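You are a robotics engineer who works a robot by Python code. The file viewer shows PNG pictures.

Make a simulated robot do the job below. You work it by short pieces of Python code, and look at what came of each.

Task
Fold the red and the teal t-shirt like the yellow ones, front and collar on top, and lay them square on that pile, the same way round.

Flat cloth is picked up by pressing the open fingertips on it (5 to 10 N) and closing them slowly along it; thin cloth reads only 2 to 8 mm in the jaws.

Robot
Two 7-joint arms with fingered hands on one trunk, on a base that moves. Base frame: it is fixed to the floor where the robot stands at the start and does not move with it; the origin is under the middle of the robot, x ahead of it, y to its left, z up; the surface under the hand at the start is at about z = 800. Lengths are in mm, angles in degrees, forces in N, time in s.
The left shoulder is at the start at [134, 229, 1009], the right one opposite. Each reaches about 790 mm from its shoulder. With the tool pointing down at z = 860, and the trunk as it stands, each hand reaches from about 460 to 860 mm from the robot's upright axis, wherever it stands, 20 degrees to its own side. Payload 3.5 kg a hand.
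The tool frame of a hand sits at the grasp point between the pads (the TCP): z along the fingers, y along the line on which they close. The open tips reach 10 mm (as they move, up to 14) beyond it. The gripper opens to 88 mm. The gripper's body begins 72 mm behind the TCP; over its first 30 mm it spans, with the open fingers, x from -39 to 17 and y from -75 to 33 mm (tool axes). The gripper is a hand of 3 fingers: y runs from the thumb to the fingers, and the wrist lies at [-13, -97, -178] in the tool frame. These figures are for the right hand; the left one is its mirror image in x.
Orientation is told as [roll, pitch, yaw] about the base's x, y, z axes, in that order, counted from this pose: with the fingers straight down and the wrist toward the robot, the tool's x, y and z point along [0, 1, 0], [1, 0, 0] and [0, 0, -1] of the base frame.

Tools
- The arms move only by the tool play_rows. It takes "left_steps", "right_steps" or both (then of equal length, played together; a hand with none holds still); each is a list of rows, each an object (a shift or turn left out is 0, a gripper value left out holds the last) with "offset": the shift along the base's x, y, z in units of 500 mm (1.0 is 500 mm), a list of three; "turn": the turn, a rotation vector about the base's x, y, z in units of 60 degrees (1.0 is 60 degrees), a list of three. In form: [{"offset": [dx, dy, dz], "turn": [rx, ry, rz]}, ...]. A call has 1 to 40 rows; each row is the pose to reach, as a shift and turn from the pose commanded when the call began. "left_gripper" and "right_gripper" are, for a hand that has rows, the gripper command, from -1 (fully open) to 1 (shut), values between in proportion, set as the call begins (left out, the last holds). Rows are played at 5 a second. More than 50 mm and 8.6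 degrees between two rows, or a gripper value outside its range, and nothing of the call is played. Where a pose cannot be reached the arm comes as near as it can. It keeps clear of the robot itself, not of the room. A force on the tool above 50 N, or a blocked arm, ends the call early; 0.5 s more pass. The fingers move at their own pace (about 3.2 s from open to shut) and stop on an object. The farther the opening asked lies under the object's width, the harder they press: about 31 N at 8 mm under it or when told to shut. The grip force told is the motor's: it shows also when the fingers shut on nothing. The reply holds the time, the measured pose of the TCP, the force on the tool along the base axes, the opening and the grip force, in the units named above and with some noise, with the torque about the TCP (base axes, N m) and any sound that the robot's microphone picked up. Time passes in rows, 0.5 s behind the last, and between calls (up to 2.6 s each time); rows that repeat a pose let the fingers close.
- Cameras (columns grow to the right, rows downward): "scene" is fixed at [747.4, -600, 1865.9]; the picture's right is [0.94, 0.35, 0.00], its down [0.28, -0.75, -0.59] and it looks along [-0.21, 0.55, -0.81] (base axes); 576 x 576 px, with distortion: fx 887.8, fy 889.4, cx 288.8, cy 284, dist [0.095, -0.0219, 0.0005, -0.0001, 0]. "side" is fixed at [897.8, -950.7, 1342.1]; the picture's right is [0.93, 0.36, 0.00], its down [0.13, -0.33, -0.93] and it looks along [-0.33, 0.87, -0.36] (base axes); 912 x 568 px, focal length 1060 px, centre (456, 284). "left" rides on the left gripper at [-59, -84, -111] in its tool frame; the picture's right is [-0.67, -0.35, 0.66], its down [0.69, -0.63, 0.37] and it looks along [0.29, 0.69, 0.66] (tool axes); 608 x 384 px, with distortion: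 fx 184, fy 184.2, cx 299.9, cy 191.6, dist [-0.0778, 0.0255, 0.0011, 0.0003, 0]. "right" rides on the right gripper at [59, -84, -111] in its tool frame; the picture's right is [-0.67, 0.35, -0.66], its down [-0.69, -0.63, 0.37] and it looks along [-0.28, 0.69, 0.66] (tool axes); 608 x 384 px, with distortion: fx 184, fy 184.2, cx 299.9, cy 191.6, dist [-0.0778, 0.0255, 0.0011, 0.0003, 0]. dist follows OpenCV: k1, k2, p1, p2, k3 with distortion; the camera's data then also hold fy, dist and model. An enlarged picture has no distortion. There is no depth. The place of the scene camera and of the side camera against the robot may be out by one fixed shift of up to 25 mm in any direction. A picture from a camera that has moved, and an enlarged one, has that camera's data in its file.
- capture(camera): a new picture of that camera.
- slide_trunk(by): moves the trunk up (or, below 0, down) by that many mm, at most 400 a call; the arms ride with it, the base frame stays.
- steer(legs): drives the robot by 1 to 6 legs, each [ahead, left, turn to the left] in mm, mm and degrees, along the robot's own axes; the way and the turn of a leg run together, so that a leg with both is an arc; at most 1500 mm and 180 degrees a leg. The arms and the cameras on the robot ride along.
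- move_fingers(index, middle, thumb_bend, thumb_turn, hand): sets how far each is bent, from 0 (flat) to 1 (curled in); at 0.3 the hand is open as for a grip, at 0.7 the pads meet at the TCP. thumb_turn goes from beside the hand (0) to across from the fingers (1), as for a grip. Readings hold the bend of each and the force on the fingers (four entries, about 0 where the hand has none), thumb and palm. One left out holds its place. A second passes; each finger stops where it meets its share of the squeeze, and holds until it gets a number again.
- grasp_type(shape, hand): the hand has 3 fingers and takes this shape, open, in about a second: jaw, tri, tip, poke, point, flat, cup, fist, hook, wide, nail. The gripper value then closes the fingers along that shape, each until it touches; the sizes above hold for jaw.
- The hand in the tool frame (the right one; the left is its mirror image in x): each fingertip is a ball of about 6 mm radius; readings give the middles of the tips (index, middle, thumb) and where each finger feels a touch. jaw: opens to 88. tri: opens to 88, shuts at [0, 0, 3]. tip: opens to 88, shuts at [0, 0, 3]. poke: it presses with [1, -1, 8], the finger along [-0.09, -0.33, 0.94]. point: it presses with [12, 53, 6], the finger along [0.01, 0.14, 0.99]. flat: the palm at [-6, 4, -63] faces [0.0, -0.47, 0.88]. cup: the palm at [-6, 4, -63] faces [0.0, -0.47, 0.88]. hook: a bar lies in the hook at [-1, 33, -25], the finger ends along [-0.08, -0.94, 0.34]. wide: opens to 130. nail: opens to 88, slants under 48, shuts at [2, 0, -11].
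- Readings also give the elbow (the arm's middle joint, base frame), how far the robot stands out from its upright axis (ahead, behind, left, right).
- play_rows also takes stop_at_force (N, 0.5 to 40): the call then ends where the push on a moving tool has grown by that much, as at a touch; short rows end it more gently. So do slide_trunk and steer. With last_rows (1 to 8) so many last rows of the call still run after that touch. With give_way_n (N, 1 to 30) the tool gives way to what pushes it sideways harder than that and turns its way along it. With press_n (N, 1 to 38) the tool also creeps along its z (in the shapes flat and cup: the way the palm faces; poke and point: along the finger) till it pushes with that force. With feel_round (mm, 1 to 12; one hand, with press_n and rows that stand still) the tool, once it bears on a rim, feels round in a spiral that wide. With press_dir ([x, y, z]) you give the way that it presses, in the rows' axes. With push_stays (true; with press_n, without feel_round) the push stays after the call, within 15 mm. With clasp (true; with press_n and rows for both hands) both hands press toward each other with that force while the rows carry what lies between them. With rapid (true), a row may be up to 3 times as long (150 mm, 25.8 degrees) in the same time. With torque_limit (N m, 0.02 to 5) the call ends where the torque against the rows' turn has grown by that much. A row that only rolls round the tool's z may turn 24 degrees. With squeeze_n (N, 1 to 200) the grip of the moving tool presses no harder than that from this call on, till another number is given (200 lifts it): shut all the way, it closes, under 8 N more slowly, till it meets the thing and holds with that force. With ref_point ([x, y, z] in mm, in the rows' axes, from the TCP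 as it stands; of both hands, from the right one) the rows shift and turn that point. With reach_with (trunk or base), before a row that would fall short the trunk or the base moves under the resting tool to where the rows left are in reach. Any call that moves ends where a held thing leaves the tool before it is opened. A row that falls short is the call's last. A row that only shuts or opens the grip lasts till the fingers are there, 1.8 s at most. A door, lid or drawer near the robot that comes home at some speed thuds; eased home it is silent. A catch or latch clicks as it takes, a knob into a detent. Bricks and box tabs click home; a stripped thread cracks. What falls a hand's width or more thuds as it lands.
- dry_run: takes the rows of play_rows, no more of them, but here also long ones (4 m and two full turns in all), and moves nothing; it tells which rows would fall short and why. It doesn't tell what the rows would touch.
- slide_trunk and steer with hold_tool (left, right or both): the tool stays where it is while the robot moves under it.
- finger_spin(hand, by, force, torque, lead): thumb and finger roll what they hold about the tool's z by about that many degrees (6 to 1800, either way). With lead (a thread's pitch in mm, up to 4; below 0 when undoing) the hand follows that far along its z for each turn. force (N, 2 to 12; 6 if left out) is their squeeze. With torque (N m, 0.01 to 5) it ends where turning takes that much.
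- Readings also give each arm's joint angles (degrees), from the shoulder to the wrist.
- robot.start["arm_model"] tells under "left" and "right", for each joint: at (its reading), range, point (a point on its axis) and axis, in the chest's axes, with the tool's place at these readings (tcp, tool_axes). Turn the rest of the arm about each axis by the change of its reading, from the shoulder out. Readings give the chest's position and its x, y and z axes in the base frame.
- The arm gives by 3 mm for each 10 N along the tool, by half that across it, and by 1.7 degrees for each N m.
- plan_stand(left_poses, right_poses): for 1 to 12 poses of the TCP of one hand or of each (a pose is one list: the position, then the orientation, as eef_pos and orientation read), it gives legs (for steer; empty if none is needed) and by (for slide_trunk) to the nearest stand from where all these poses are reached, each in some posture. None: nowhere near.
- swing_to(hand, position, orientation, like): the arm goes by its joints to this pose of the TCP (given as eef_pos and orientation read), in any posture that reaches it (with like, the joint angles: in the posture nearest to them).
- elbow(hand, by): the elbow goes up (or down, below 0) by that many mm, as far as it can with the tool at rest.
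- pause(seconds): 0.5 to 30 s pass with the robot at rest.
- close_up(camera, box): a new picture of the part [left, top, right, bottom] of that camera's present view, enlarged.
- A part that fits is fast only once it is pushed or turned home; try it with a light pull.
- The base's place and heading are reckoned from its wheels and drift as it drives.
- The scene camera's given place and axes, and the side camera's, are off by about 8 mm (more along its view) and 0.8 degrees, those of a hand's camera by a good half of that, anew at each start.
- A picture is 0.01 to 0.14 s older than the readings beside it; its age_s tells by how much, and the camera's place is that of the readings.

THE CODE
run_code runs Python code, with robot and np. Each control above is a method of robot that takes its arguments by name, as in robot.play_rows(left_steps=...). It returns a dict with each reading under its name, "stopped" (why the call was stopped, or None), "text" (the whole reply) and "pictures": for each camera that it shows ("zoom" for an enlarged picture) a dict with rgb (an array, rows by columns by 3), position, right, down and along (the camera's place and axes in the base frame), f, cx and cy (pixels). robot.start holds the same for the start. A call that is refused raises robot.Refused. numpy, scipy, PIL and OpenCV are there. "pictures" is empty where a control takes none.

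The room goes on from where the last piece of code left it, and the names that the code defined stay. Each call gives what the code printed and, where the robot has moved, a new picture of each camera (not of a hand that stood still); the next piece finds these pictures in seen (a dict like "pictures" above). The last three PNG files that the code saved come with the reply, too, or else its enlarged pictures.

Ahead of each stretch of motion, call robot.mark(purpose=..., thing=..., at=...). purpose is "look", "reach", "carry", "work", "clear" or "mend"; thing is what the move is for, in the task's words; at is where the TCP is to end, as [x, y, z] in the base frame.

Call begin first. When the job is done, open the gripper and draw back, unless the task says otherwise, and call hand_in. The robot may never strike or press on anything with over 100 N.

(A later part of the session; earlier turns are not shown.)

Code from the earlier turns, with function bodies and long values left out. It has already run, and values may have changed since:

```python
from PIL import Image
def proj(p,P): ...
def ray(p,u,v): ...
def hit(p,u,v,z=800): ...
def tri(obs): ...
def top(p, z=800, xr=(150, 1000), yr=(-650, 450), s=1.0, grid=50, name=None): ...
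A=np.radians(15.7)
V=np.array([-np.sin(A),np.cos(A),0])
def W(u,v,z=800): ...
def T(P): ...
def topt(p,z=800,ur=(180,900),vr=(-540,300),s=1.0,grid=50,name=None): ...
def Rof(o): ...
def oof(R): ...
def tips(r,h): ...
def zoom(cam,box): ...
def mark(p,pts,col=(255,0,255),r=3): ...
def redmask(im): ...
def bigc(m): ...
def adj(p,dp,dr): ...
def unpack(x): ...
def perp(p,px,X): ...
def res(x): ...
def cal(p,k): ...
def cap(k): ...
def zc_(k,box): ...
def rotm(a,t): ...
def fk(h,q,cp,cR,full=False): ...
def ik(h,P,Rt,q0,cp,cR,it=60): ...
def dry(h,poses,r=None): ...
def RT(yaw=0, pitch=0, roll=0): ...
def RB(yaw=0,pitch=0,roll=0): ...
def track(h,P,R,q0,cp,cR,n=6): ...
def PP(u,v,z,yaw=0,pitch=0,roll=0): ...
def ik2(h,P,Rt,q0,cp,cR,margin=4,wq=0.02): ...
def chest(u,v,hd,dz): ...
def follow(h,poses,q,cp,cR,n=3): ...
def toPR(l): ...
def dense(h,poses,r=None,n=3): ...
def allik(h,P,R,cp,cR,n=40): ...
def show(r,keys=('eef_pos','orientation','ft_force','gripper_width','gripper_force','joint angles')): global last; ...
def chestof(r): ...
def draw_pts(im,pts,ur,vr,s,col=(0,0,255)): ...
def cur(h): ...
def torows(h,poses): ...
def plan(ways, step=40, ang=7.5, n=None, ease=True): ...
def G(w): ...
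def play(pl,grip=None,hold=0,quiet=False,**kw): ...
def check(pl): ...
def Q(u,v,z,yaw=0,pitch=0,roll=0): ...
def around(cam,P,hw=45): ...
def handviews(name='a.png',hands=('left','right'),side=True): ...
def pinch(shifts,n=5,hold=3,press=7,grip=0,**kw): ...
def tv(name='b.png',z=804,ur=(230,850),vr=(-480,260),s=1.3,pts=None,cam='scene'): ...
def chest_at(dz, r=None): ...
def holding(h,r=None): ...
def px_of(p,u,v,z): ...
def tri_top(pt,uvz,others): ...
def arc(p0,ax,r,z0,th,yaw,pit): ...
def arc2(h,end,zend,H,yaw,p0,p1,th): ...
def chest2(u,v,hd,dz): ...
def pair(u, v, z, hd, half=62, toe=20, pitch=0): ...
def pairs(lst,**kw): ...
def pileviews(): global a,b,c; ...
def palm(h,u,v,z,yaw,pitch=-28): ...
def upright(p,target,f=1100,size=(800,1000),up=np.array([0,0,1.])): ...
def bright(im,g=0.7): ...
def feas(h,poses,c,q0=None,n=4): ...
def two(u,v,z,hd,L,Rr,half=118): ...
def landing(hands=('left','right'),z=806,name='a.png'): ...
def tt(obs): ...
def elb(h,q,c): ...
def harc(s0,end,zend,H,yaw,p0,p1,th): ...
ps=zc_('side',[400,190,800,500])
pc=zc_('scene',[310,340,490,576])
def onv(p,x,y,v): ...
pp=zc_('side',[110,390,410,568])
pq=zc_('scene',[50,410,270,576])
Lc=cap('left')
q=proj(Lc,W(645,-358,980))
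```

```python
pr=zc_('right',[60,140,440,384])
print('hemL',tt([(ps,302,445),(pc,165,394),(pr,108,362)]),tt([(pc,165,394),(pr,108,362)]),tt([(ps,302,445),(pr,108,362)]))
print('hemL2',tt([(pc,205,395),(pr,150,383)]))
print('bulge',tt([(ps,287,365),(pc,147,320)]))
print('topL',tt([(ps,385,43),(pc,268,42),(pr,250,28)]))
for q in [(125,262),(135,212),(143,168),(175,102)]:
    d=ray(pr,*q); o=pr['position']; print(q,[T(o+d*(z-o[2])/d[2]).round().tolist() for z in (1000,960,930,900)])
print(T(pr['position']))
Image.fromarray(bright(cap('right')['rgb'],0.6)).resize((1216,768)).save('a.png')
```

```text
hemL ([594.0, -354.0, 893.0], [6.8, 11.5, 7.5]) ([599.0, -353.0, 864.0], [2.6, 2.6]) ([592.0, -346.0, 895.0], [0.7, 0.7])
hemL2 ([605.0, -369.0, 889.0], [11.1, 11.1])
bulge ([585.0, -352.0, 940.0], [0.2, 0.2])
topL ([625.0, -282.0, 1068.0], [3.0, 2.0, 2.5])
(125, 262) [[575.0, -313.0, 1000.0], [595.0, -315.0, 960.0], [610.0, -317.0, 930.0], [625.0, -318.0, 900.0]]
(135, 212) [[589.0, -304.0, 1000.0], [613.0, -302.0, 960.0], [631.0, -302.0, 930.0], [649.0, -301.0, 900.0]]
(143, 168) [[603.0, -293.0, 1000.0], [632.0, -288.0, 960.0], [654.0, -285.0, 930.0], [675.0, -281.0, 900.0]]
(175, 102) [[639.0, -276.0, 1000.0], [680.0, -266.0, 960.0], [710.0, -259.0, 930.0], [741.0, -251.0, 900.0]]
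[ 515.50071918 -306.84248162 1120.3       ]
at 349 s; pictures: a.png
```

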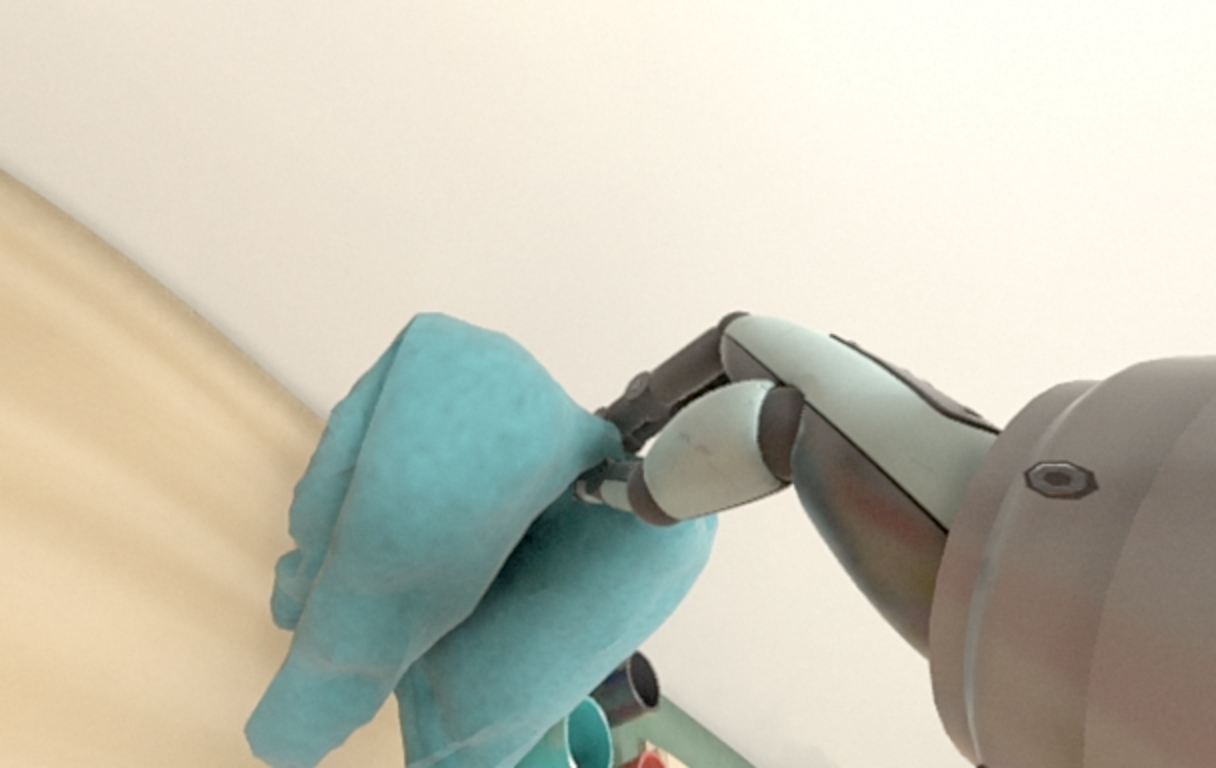

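```python
robot.mark(purpose="carry",thing="teal t-shirt",at=list(W(513,-312,1040)))
r=robot.slide_trunk(by=48); show(r)
r=robot.steer(legs=[[-145,0,0]]); show(r)
pl=plan({'right':[Q(514,-315,1060,-5,-38),Q(513,-312,1036,-6,-40)]},step=22)
if check(pl):
    r=play(pl,hold=2); print(holding('right'),T(last['right_elbow']))
    ps=zc_('side',[230,220,630,520]); Image.fromarray(bright(ps['rgb'])).save('a.png')
    pc=zc_('scene',[150,300,400,550]); Image.fromarray(bright(pc['rgb'])).save('b.png')
    pr=zc_('right',[20,120,440,384]); Image.fromarray(bright(pr['rgb'])).save('c.png')
```

```text
stopped: None clock 350.4 base [-20.6, -61.4, 15.5]
left uvz [472.0, 160.7, 1046.2] orientation=[-0.2, 0.0, -4.0] ft_force=[0.0, -1.1, 0.9] gripper_width=27.2 gripper_force=0.0 joint angles=[83.9, 81.3, -57.2, 118.4, 101.5, -79.0, 64.6]
right uvz [646.2, -358.3, 1108.3] orientation=[0.1, -27.8, 18.4] ft_force=[-0.9, 0.4, 1.1] gripper_width=0.0 gripper_force=30.5 joint angles=[68.7, 65.7, -32.7, 90.8, 66.4, -67.6, 55.0]
stopped: None clock 352.7 base [-163.6, -97.0, 15.2]
left uvz [324.9, 162.6, 1047.9] orientation=[-0.2, -0.2, -4.0] ft_force=[-0.9, -0.2, 0.8] gripper_width=27.2 gripper_force=0.1 joint angles=[84.0, 81.4, -57.3, 118.5, 101.5, -79.0, 64.7]
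right uvz [500.5, -355.8, 1110.1] orientation=[0.0, -27.9, 18.4] ft_force=[1.2, 0.6, 1.5] gripper_width=0.0 gripper_force=31.3 joint angles=[68.8, 65.6, -32.8, 90.7, 66.4, -67.6, 55.0]
dry: every row is in reach
stopped: None clock 354.7 base [-163.5, -97.0, 15.2]
left uvz [325.3, 162.8, 1047.8] orientation=[-0.2, -0.2, -4.0] ft_force=[-0.5, -0.1, 0.7] gripper_width=27.2 gripper_force=0.1 joint angles=[84.0, 81.5, -57.2, 118.6, 101.5, -79.1, 64.8]
right uvz [512.7, -311.5, 1036.1] orientation=[0.1, -40.2, 9.6] ft_force=[0.8, 0.9, 3.4] gripper_width=0.0 gripper_force=31.3 joint angles=[57.7, 53.3, -34.0, 97.7, 27.3, -68.2, 79.4]
  > right joints allow a turn about the tool's z of: [130.0, -40.0]
13.5 [ 104.24910857 -479.08362878 1037.        ]
at 356 s; pictures: scene, right, left, side, a.png, b.png, c.png
```

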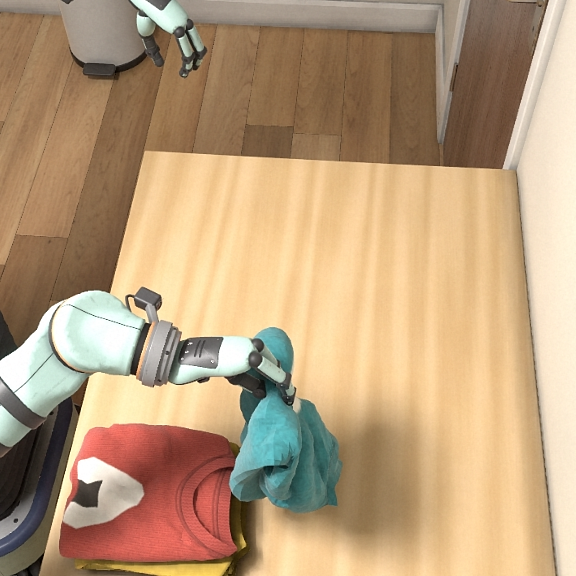

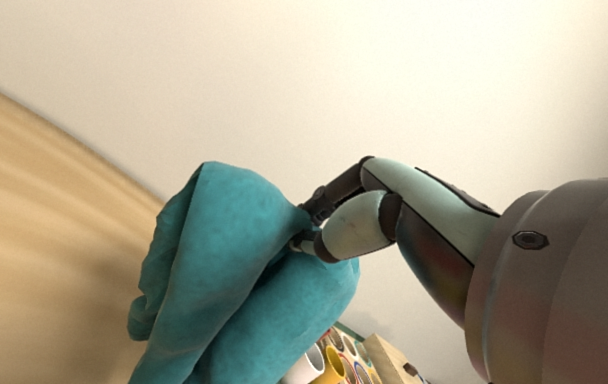

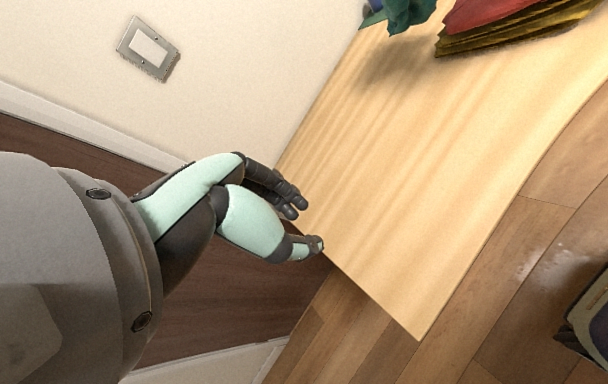

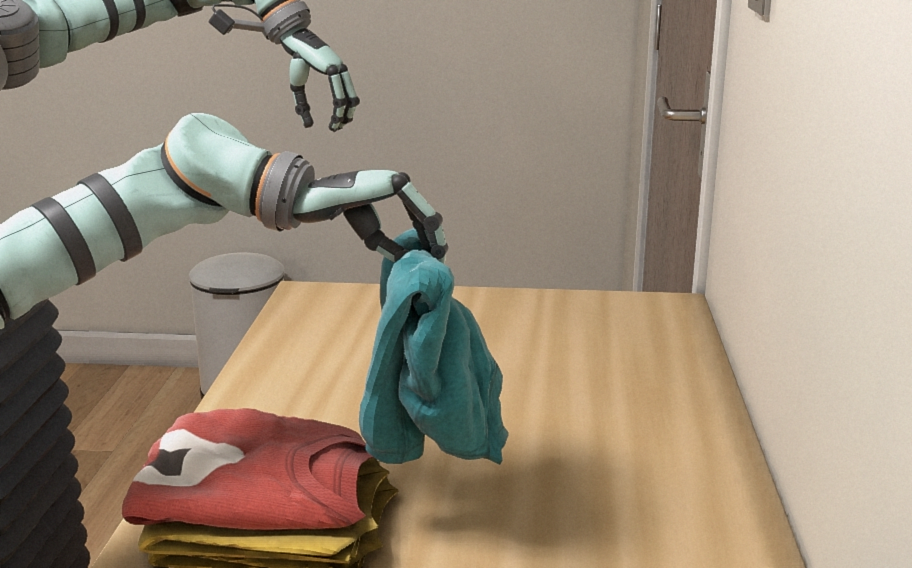

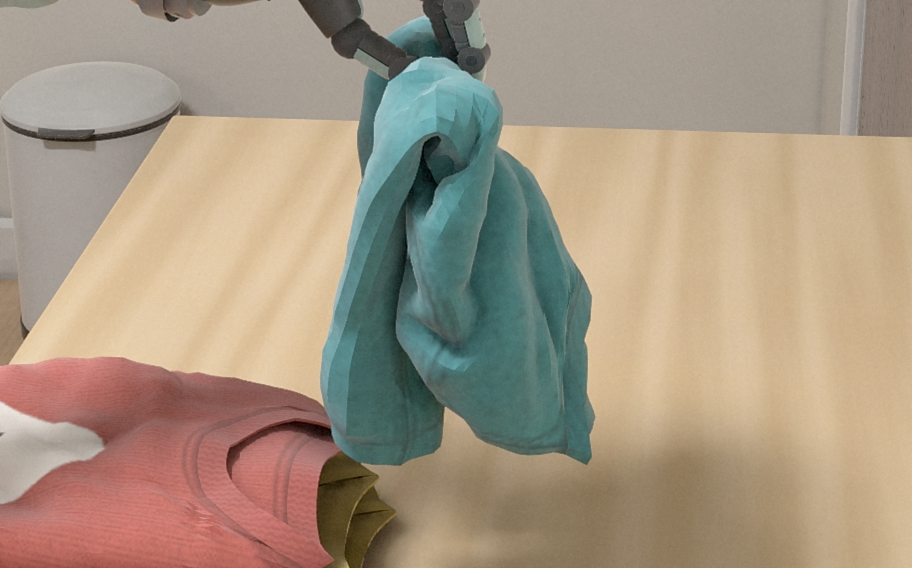

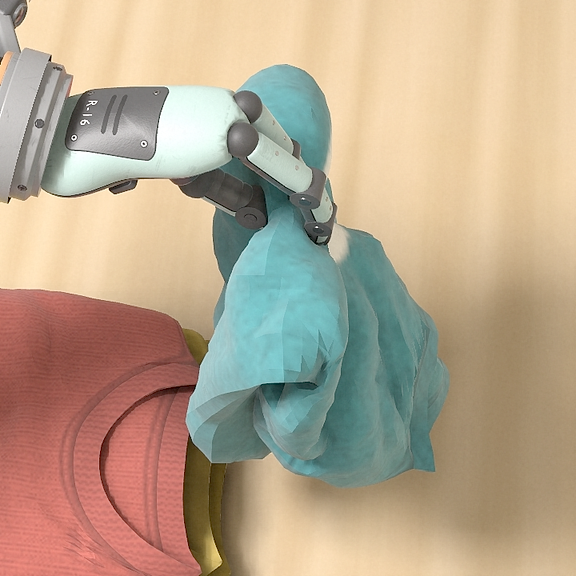

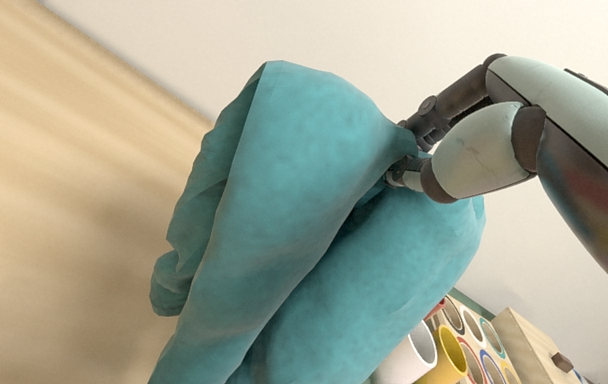

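```python
pl_=zc_('left',[350,0,510,90]); Image.fromarray(bright(pl_['rgb'])).save('a.png')
print('hemR',tt([(ps,385,464),(pc,215,462)]),tt([(ps,335,440),(pc,190,432)]),tt([(ps,440,447),(pc,262,457)]))
print('collar',tt([(ps,589,463),(pc,434,472)]),tt([(ps,595,417),(pc,449,378)]))
print('foldL',tt([(ps,410,20),(pc,283,65),(pr,268,62)]))
print('foldR',tt([(ps,432,133),(pc,290,383)]))
for q in [(155,305),(175,315),(150,383),(240,383),(200,150)]:
    d=ray(pr,*q); o=pr['position']; print(q,[T(o+d*(z-o[2])/d[2]).round().tolist() for z in (960,920,890,870)])
print(T(pr['position']))
```

```text
hemR ([482.0, -367.0, 871.0], [7.0, 7.0]) ([463.0, -355.0, 875.0], [1.7, 1.7]) ([507.0, -367.0, 881.0], [7.5, 7.5])
collar ([582.0, -366.0, 876.0], [1.8, 1.8]) ([585.0, -313.0, 870.0], [4.2, 4.2])
foldL ([493.0, -234.0, 1035.0], [7.3, 7.6, 1.7])
foldR ([518.0, -401.0, 1044.0], [1.3, 1.3])
(155, 305) [[457.0, -262.0, 960.0], [484.0, -270.0, 920.0], [504.0, -276.0, 890.0], [518.0, -280.0, 870.0]]
(175, 315) [[456.0, -268.0, 960.0], [483.0, -279.0, 920.0], [503.0, -288.0, 890.0], [517.0, -293.0, 870.0]]
(150, 383) [[440.0, -271.0, 960.0], [460.0, -283.0, 920.0], [476.0, -293.0, 890.0], [486.0, -299.0, 870.0]]
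(240, 383) [[444.0, -297.0, 960.0], [467.0, -319.0, 920.0], [484.0, -335.0, 890.0], [495.0, -346.0, 870.0]]
(200, 150) [[531.0, -238.0, 960.0], [586.0, -237.0, 920.0], [627.0, -236.0, 890.0], [655.0, -236.0, 870.0]]
[ 384.01645832 -239.13680131 1066.6       ]
at 356 s; pictures: a.png
```

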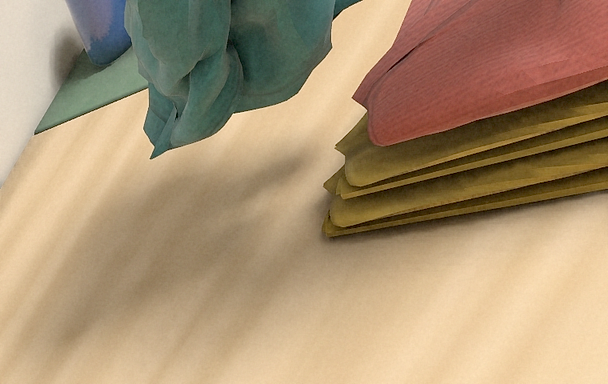

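```python
robot.mark(purpose="carry",thing="teal t-shirt",at=list(W(505,-335,1050)))
pl=plan({'right':[Q(510,-325,1046,-4,-15),Q(505,-335,1052,-3,14)]},step=22)
def hangviews():
    global ps,pc,pr
    ps=zc_('side',[230,200,630,500]); pc=zc_('scene',[150,300,400,550]); pr=cap('right')
    Image.fromarray(bright(ps['rgb'])).save('a.png'); Image.fromarray(bright(pc['rgb'])).save('b.png'); Image.fromarray(bright(zc_('right',[20,100,440,384])['rgb'])).save('c.png')
if check(pl):
    r=play(pl,hold=2); print(holding('right'),T(last['right_elbow'])); hangviews()
```

```text
dry: every row is in reach
stopped: None clock 359.7 base [-163.5, -96.9, 15.2]
left uvz [325.3, 162.9, 1047.8] orientation=[-0.2, -0.2, -4.0] ft_force=[-0.4, 0.0, 0.4] gripper_width=27.2 gripper_force=0.0 joint angles=[84.0, 81.5, -57.2, 118.7, 101.6, -79.1, 64.8]
right uvz [505.4, -336.0, 1051.8] orientation=[0.0, 14.1, 12.8] ft_force=[0.1, -0.5, -0.3] gripper_width=0.0 gripper_force=31.2 joint angles=[91.2, 42.8, -38.8, 42.7, 93.2, -108.2, 50.1]
  > right joints allow a turn about the tool's z of: [40.0, -20.0]
12.3 [ 180.4949619  -385.21366633 1159.        ]
at 360 s; pictures: scene, right, side, a.png, b.png, c.png
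```

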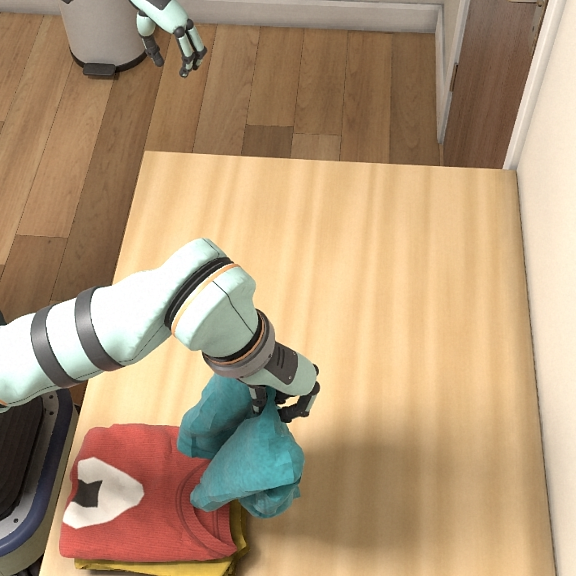

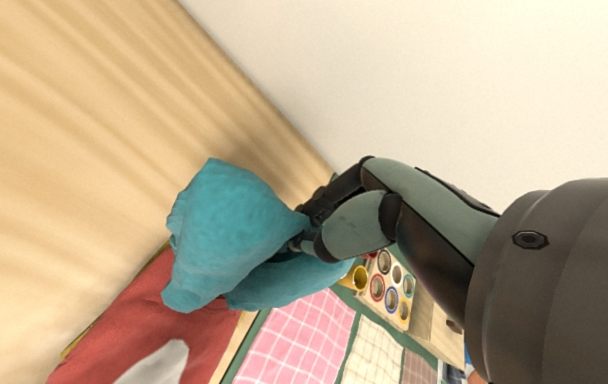

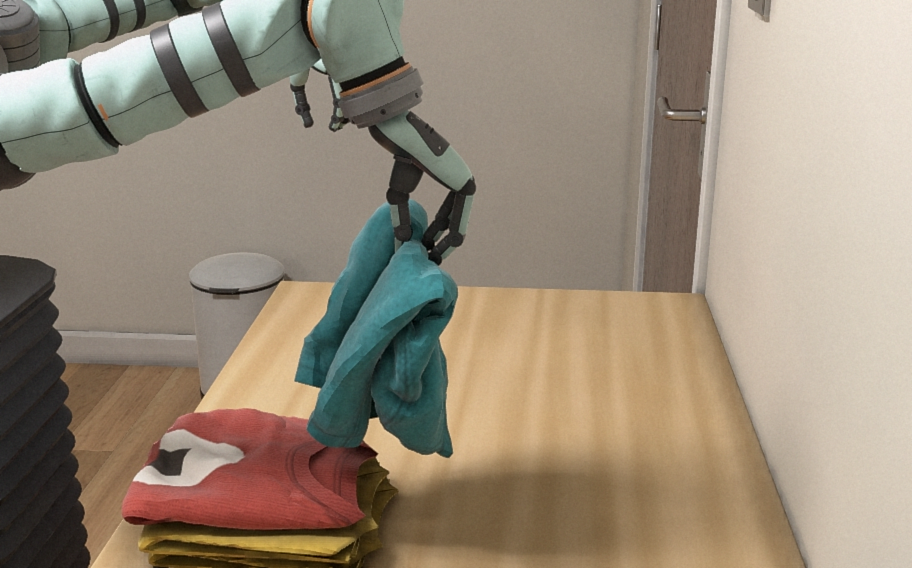

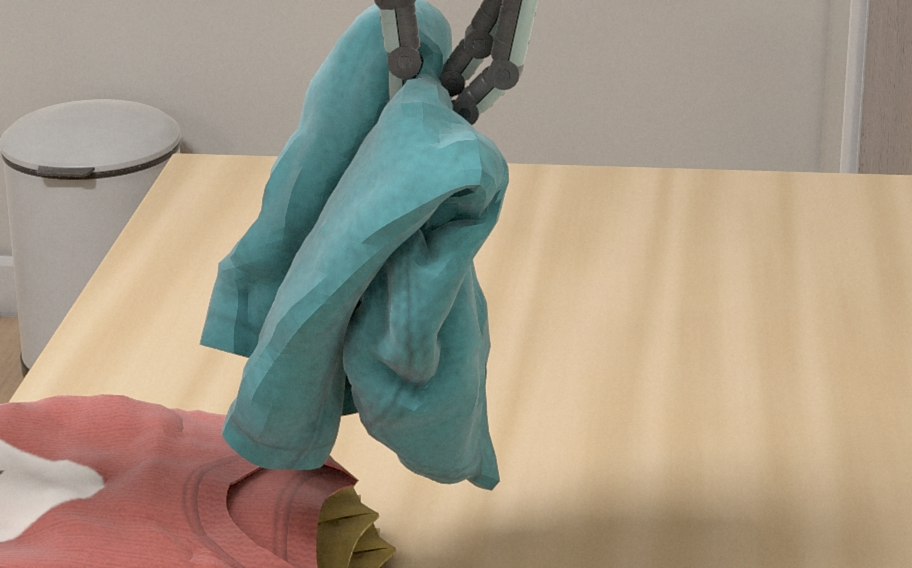

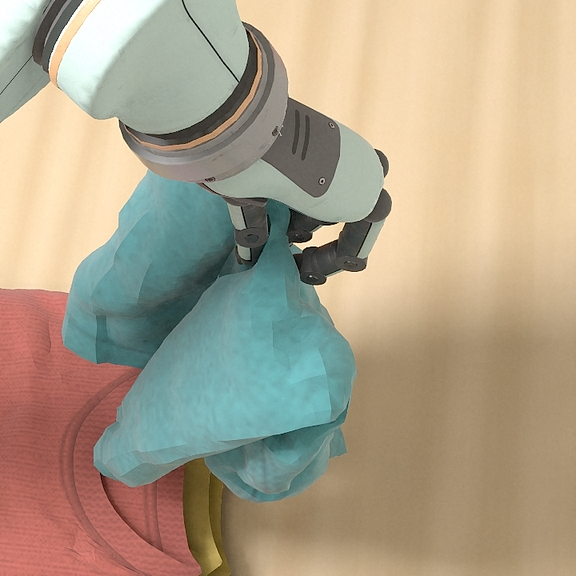

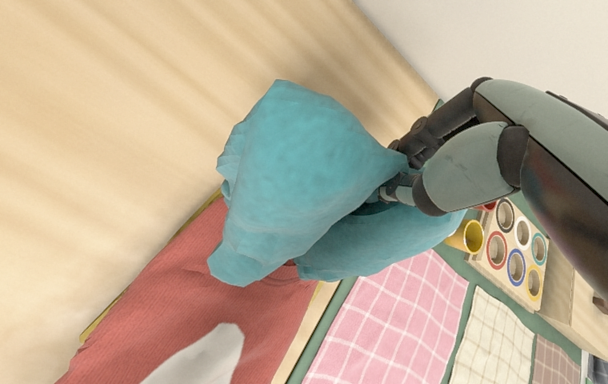

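```python
print({k:v for k,v in last.items() if 'stand' in k or 'robot' in k or 'trunk' in k}); print(T(last['chest position']))
qR=last['right_joint angles']; qL=last['left_joint angles']
def pair(u,v,z,p,toe=24,half=58): return Q(u,v+half,z,-toe,p),Q(u,v-half,z,toe,p)
for (bu,bv,hd,dz) in ((-184,-50,-28,123),(-184,-150,-15,123),(-184,-220,0,123),(-160,-120,-22,123)):
    c=chest2(bu,bv,hd,dz); print('base',bu,bv,hd,dz)
    W_=[pair(400,-145,815,0),pair(470,-145,1000,-15),pair(480,-361,1030,-20),pair(400,-361,1000,-22),pair(322,-361,900,-25),pair(280,-361,925,-25)]
    for h,i,q in (('left',0,[100,50,-70,100,90,-90,90]),('right',1,[77,72,-44,110,79,-97,70])):
        for x in feas(h,[w[i] for w in W_],c,q): print('  ',h[0],x,elb(h,x[1],c))
```

```text
{'trunk travel left (down, up)': [-210.0, 244.0], 'robot x, y, heading': [-163.5, -96.9, 15.2], 'stands out': [740.0, 260.0, 550.0, 400.0]}
[-161.76606536  -49.26398377 1132.3       ]
base -184 -50 -28 123
   l (0, [68, 68, -77, 110, 57, -69, 99]) [276.0, 231.0, 1092.0]
   l (0, [81, 79, -69, 112, 66, -70, 90]) [266.0, 256.0, 1167.0]
   l (0, [95, 41, -71, 78, 62, -79, 94]) [293.0, 54.0, 1153.0]
   l (0, [92, 41, -73, 96, 59, -94, 114]) [294.0, 59.0, 1137.0]
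   l (0, [82, 33, -80, 104, 48, -108, 133]) [282.0, 40.0, 1068.0]
   l (0, [82, 30, -77, 110, 56, -122, 139]) [276.0, 26.0, 1065.0]
   r (0, [78, 4, -57, 48, 73, -59, 19]) [49.0, -356.0, 1018.0]
   r (0, [94, 5, -46, 41, 81, -57, 11]) [74.0, -348.0, 1105.0]
   r (8, [99, 14, -23, 11, 97, -62, -35]) [65.0, -392.0, 1153.0]
   r (48, [97, 16, -5, 6, 92, -77, -39]) [57.0, -412.0, 1150.0]
   r (93, [84, 18, 0, 6, 104, -84, -53]) [38.0, -440.0, 1085.0]
   r (121, [85, 21, -2, 6, 110, -96, -47]) [33.0, -452.0, 1094.0]
base -184 -150 -15 123
   l (0, [69, 65, -76, 106, 58, -60, 82]) [209.0, 214.0, 1087.0]
   l (0, [82, 74, -68, 106, 68, -60, 74]) [202.0, 229.0, 1160.0]
   l (0, [96, 38, -71, 81, 62, -73, 86]) [257.0, 42.0, 1154.0]
   l (0, [92, 40, -72, 101, 57, -87, 106]) [258.0, 58.0, 1136.0]
   l (0, [80, 34, -80, 112, 41, -100, 124]) [248.0, 51.0, 1060.0]
   l (0, [79, 32, -76, 119, 49, -114, 130]) [246.0, 43.0, 1053.0]
   r (0, [75, 14, -63, 66, 64, -65, 47]) [104.0, -450.0, 1011.0]
   r (0, [89, 17, -53, 64, 69, -63, 42]) [128.0, -449.0, 1092.0]
   r (0, [80, 39, -41, 66, 87, -59, 13]) [80.0, -567.0, 1088.0]
   r (0, [66, 50, -39, 94, 78, -57, 28]) [18.0, -623.0, 1051.0]
   r (0, [43, 53, -36, 111, 59, -46, 31]) [-66.0, -642.0, 981.0]
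   r (0, [39, 59, -32, 122, 59, -50, 38]) [-94.0, -660.0, 995.0]
base -184 -220 0 123
   l (0, [74, 52, -76, 93, 66, -54, 61]) [144.0, 178.0, 1072.0]
   l (0, [87, 58, -68, 91, 75, -53, 54]) [148.0, 184.0, 1146.0]
   l (0, [98, 26, -70, 71, 63, -62, 72]) [200.0, 16.0, 1146.0]
   l (0, [93, 31, -71, 96, 54, -76, 93]) [198.0, 50.0, 1127.0]
   l (0, [79, 29, -78, 109, 35, -87, 109]) [182.0, 63.0, 1047.0]
   l (0, [78, 28, -75, 118, 41, -99, 114]) [181.0, 60.0, 1042.0]
   r (0, [70, 25, -61, 80, 59, -74, 66]) [166.0, -499.0, 1004.0]
   r (0, [83, 30, -52, 80, 63, -75, 62]) [191.0, -504.0, 1082.0]
   r (0, [69, 59, -40, 91, 78, -61, 38]) [120.0, -655.0, 1088.0]
   r (0, [56, 68, -36, 113, 67, -60, 53]) [68.0, -699.0, 1074.0]
   r (0, [30, 66, -31, 127, 40, -52, 61]) [-7.0, -717.0, 1007.0]
   r (0, [25, 71, -26, 137, 41, -57, 67]) [-29.0, -732.0, 1024.0]
base -160 -120 -22 123
   l (0, [66, 72, -77, 116, 54, -66, 95]) [258.0, 227.0, 1098.0]
   l (0, [80, 83, -68, 117, 66, -65, 86]) [243.0, 247.0, 1174.0]
   l (0, [94, 45, -71, 91, 63, -81, 97]) [305.0, 55.0, 1155.0]
   l (0, [92, 44, -73, 108, 60, -97, 116]) [305.0, 53.0, 1142.0]
   l (0, [80, 36, -82, 116, 48, -112, 136]) [295.0, 37.0, 1063.0]
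   l (0, [80, 32, -78, 122, 57, -128, 143]) [291.0, 17.0, 1057.0]
   r (0, [75, 10, -63, 66, 65, -65, 42]) [93.0, -432.0, 1007.0]
   r (0, [89, 13, -52, 64, 70, -63, 38]) [118.0, -436.0, 1087.0]
   r (0, [82, 32, -39, 61, 90, -61, 5]) [74.0, -536.0, 1086.0]
   r (0, [68, 44, -38, 90, 82, -59, 19]) [8.0, -594.0, 1044.0]
   r (0, [45, 48, -36, 107, 67, -47, 19]) [-82.0, -608.0, 970.0]
   r (0, [41, 55, -32, 118, 67, -51, 26]) [-115.0, -628.0, 985.0]
at 360 s; pictures: none, as the robot has not moved
```

```python
robot.mark(purpose="work",thing="teal t-shirt (turn it front up)",at=list(W(388,-148,824)))
pl=plan({'right':[Q(570,-260,1045,-3,-8),Q(640,-165,1005,-3,-30),Q(645,-145,962,-3,-34),Q(595,-146,938,-2,-34),Q(530,-147,898,0,-33),Q(470,-148,858,1,-32),Q(425,-148,835,2,-31),Q(388,-148,826,2,-30)]},step=32)
if check(pl):
    r=play(pl); print(holding('right'),T(last['right_elbow']))
    Image.fromarray(bright(zc_('side',[260,290,600,490])['rgb'])).save('a.png'); tv(ur=(230,660),vr=(-470,-20),s=2)
```

```text
dry: every row is in reach
stopped: None clock 364.5 base [-163.5, -96.9, 15.2]
left uvz [325.0, 163.1, 1047.9] orientation=[-0.2, -0.2, -4.0] ft_force=[-0.7, -0.5, 0.9] gripper_width=27.2 gripper_force=0.1 joint angles=[83.9, 81.3, -57.3, 118.5, 101.4, -79.0, 64.7]
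right uvz [385.8, -147.6, 826.8] orientation=[0.0, -30.3, 17.7] ft_force=[1.6, 0.4, 3.5] gripper_width=0.0 gripper_force=31.0 joint angles=[47.3, 38.2, -58.6, 106.6, 9.7, -81.4, 102.6]
  > right joints allow a turn about the tool's z of: [90.0, -260.0]
12.9 [  84.23581015 -424.63670153  946.        ]
at 366 s; pictures: scene, right, side, a.png, b.png
```

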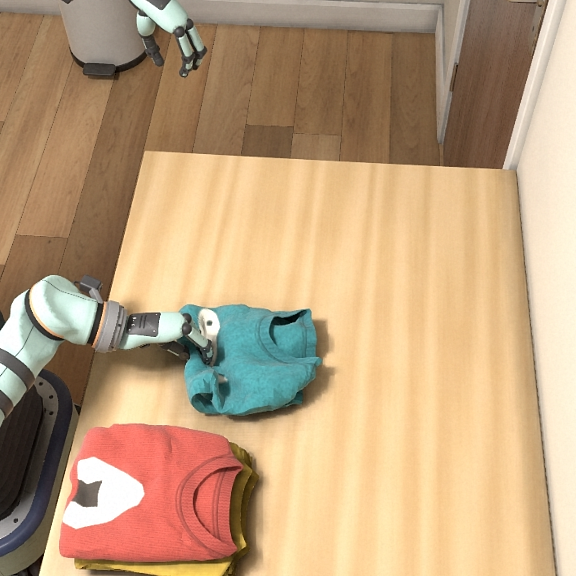

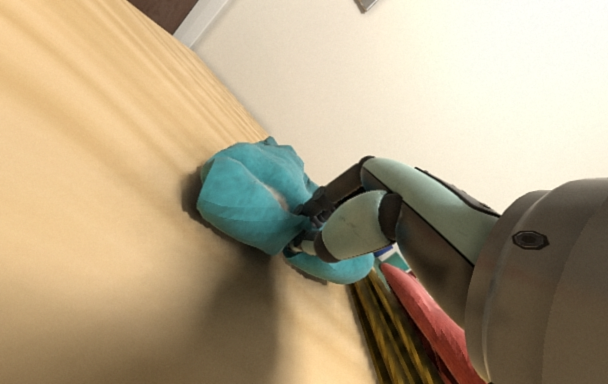

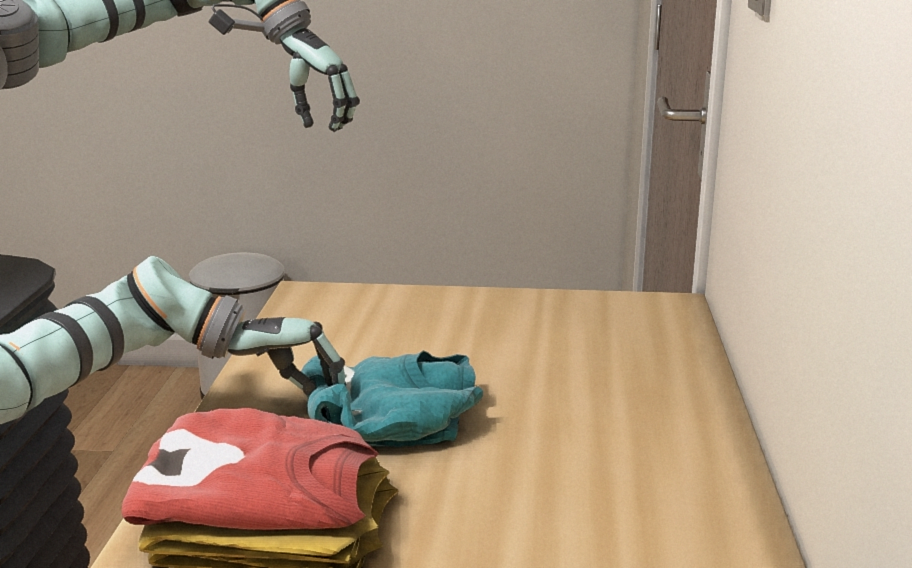

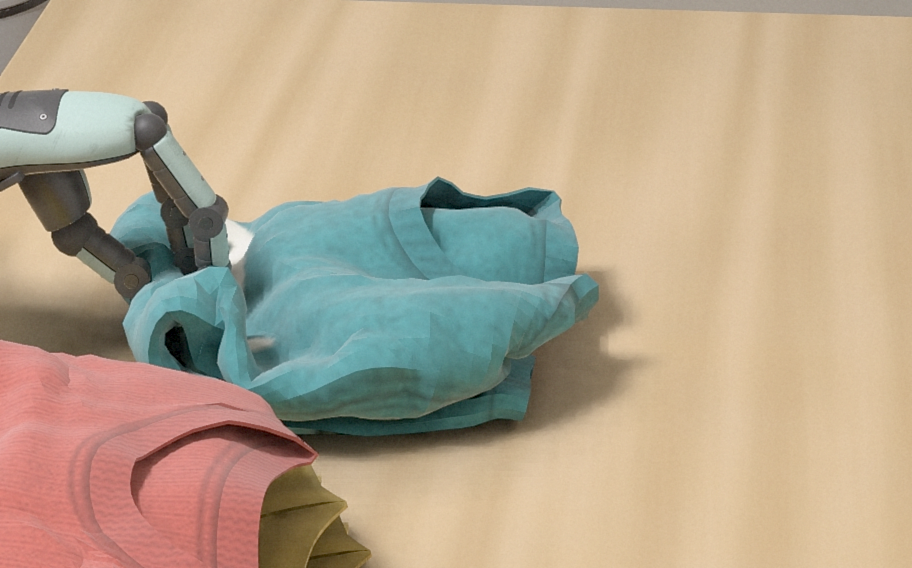

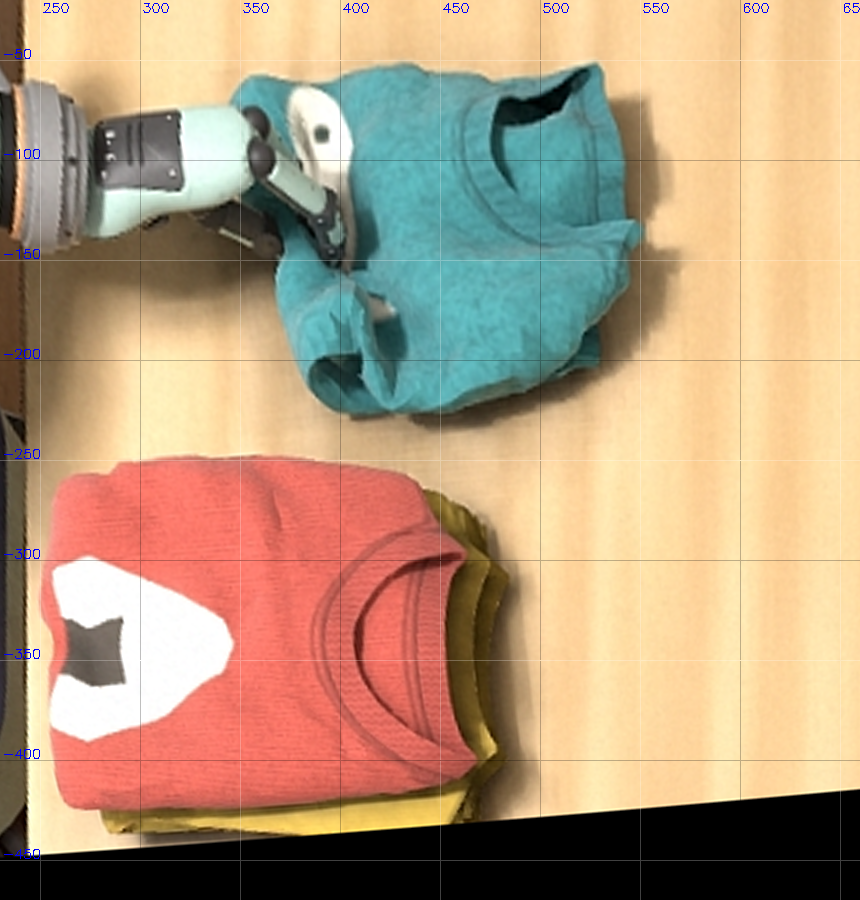

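```python
robot.mark(purpose="clear",thing="teal t-shirt",at=list(W(370,-205,930)))
pl=plan({'right':[Q(380,-148,824,2,-28),Q(352,-148,822,2,-22),Q(336,-150,842,4,-14),Q(345,-180,900,14,-6),Q(370,-205,935,22,0)]},step=18)
pl={h:[cur(h)]*2+p for h,p in pl.items()}
if check(pl):
    r=play(pl,{'right':34}); print(T(last['right_elbow']))
    Image.fromarray(bright(zc_('side',[260,310,540,480])['rgb'])).save('a.png'); tv(ur=(230,660),vr=(-470,-20),s=2)
    Image.fromarray(bright(zc_('right',[60,60,380,300])['rgb'])).save('c.png')
```

```text
dry: every row is in reach
stopped: None clock 369.8 base [-163.5, -97.0, 15.2]
left uvz [325.3, 162.9, 1047.8] orientation=[-0.2, -0.2, -4.0] ft_force=[-0.7, -0.5, 1.0] gripper_width=27.2 gripper_force=0.1 joint angles=[83.9, 81.4, -57.3, 118.6, 101.5, -79.0, 64.7]
right uvz [371.9, -204.8, 933.8] orientation=[0.3, 0.3, 37.7] ft_force=[-0.1, -0.5, 1.4] gripper_width=32.5 gripper_force=0.0 joint angles=[61.8, 54.3, -42.5, 107.3, 80.7, -87.8, 62.3]
  > right joints allow a turn about the tool's z of: [80.0, -120.0]
[ 112.61155347 -475.20168142 1052.        ]
at 370 s; pictures: scene, right, side, a.png, b.png, c.png
```

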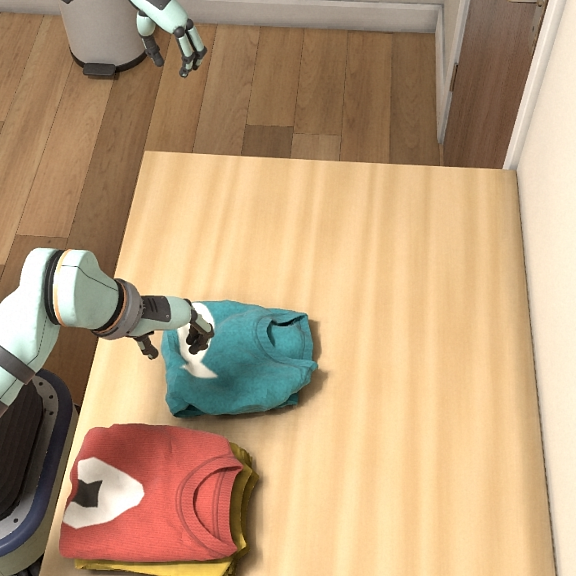

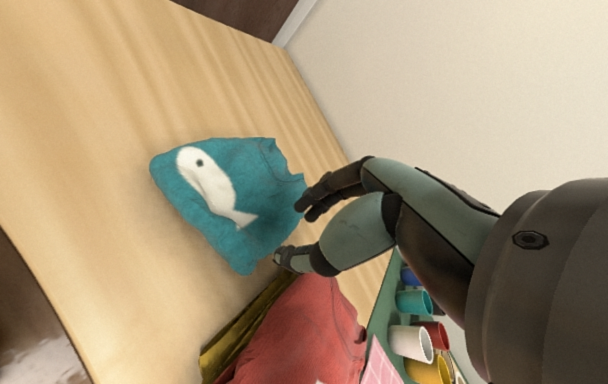

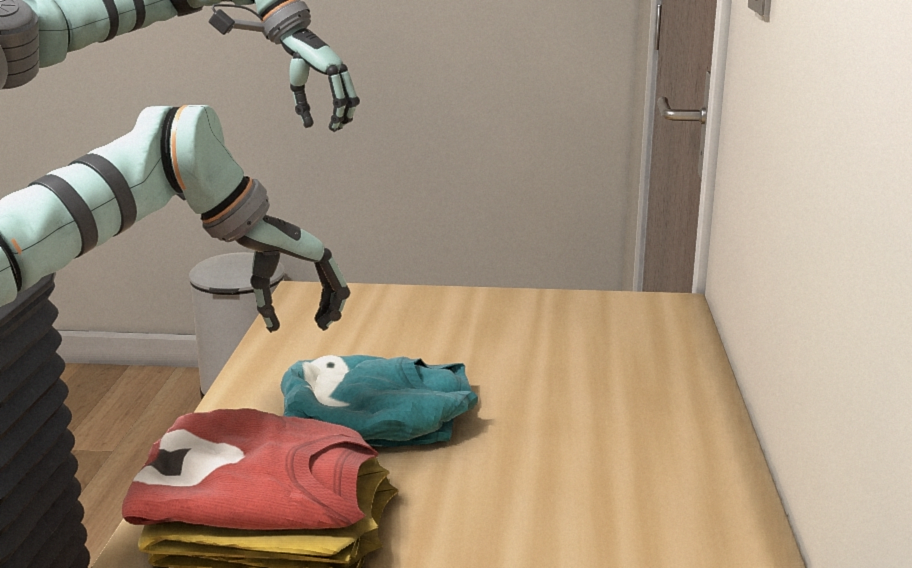

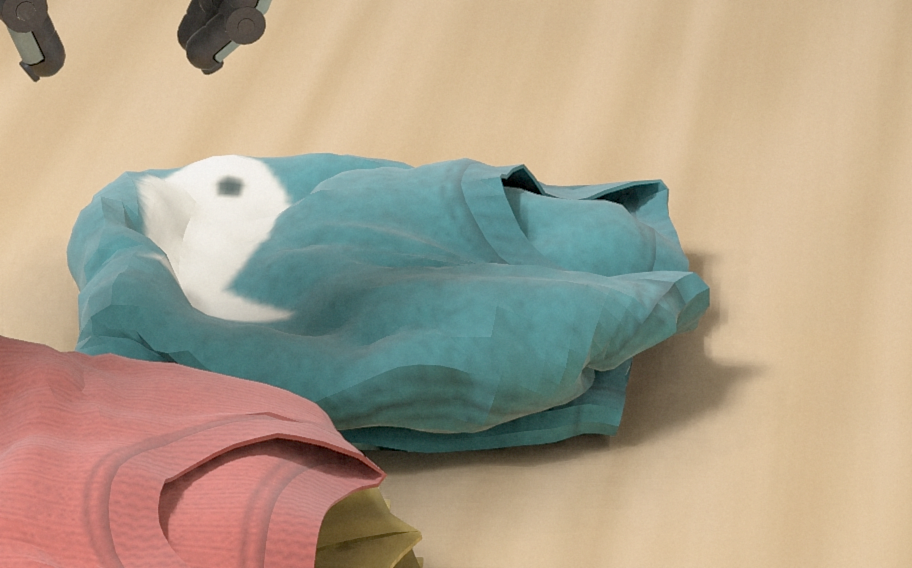

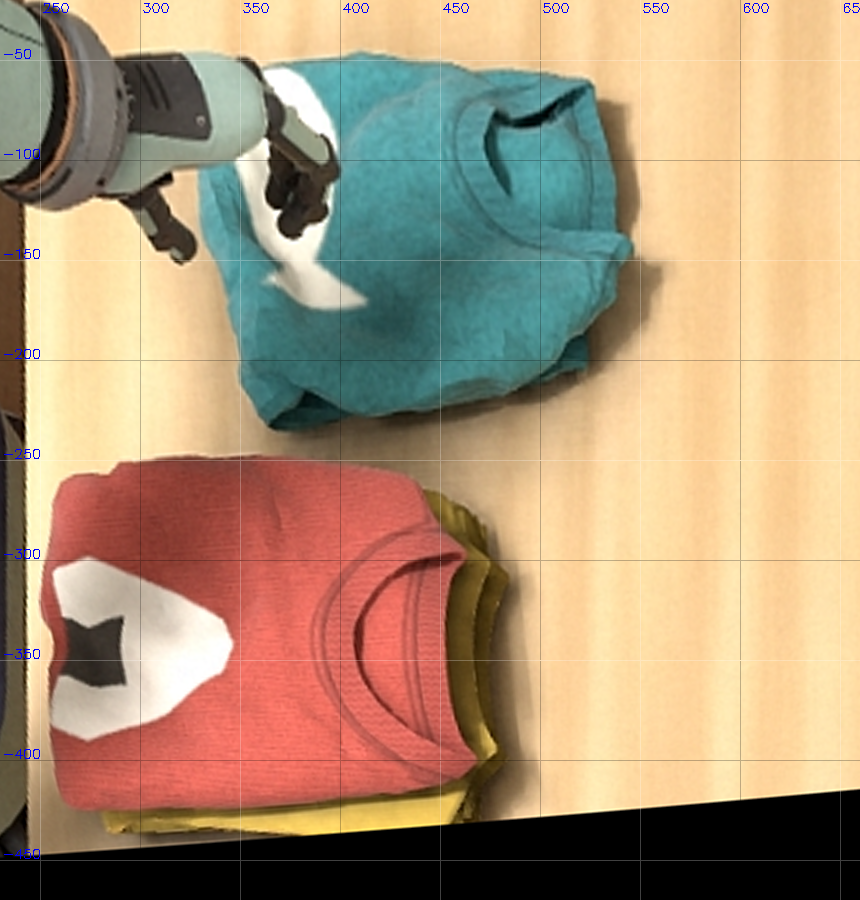

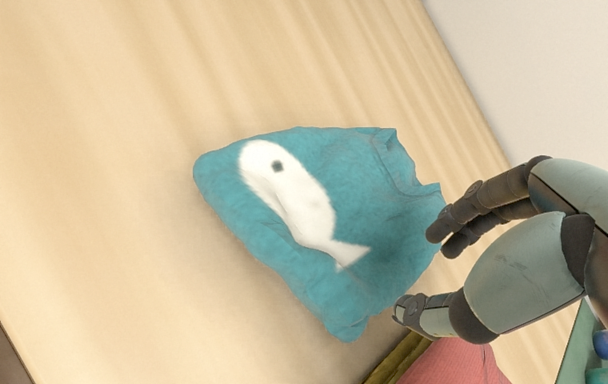

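```python
robot.mark(purpose="reach",thing="teal t-shirt (fold corners)",at=list(W(350,-60,935)))
r=robot.steer(legs=[[-5,-145,-6]],hold_tool='right'); show(r); print(T(np.array(last['robot x, y, heading'][:2]+[0])), last['robot x, y, heading'][2]-np.degrees(A))
pl=plan({'left':[Q(375,-25,950,-40,0)]})
if check(pl):
    r=play(pl,{'left':40})
    Image.fromarray(bright(around('left',W(430,-130,830),130)['rgb'])).save('a.png'); tv(ur=(230,660),vr=(-470,-20),s=2)
```

```text
stopped: None clock 373.5 base [-137.6, -238.0, 9.8]
left uvz [332.5, -30.2, 1047.6] orientation=[-0.2, -0.2, -9.8] ft_force=[-1.4, -0.7, 0.5] gripper_width=27.2 gripper_force=0.1 joint angles=[83.9, 81.4, -57.3, 118.6, 101.5, -79.0, 64.8]
right uvz [373.4, -199.3, 934.1] orientation=[-0.2, 0.2, 38.0] ft_force=[1.1, -1.5, 0.4] gripper_width=32.5 gripper_force=0.0 joint angles=[78.2, 24.2, -53.4, 86.9, 72.7, -91.8, 69.9]
[-196.86929045 -191.88601428    0.        ] -5.899999999999999
dry: every row is in reach
stopped: None clock 374.5 base [-137.6, -237.9, 9.8]
left uvz [375.0, -24.7, 949.8] orientation=[0.1, 0.0, -24.5] ft_force=[0.3, -0.1, 0.9] gripper_width=39.5 gripper_force=0.0 joint angles=[70.0, 74.1, -57.0, 106.3, 96.0, -62.8, 33.4]
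right uvz [373.6, -199.6, 934.2] orientation=[-0.2, 0.2, 37.9] ft_force=[1.4, -1.3, 0.5] gripper_width=32.5 gripper_force=0.1 joint angles=[78.1, 24.3, -53.4, 87.0, 72.7, -91.8, 70.0]
  > left joints allow a turn about the tool's z of: [100.0, -100.0]
at 374 s; pictures: scene, right, left, side, a.png, b.png
```

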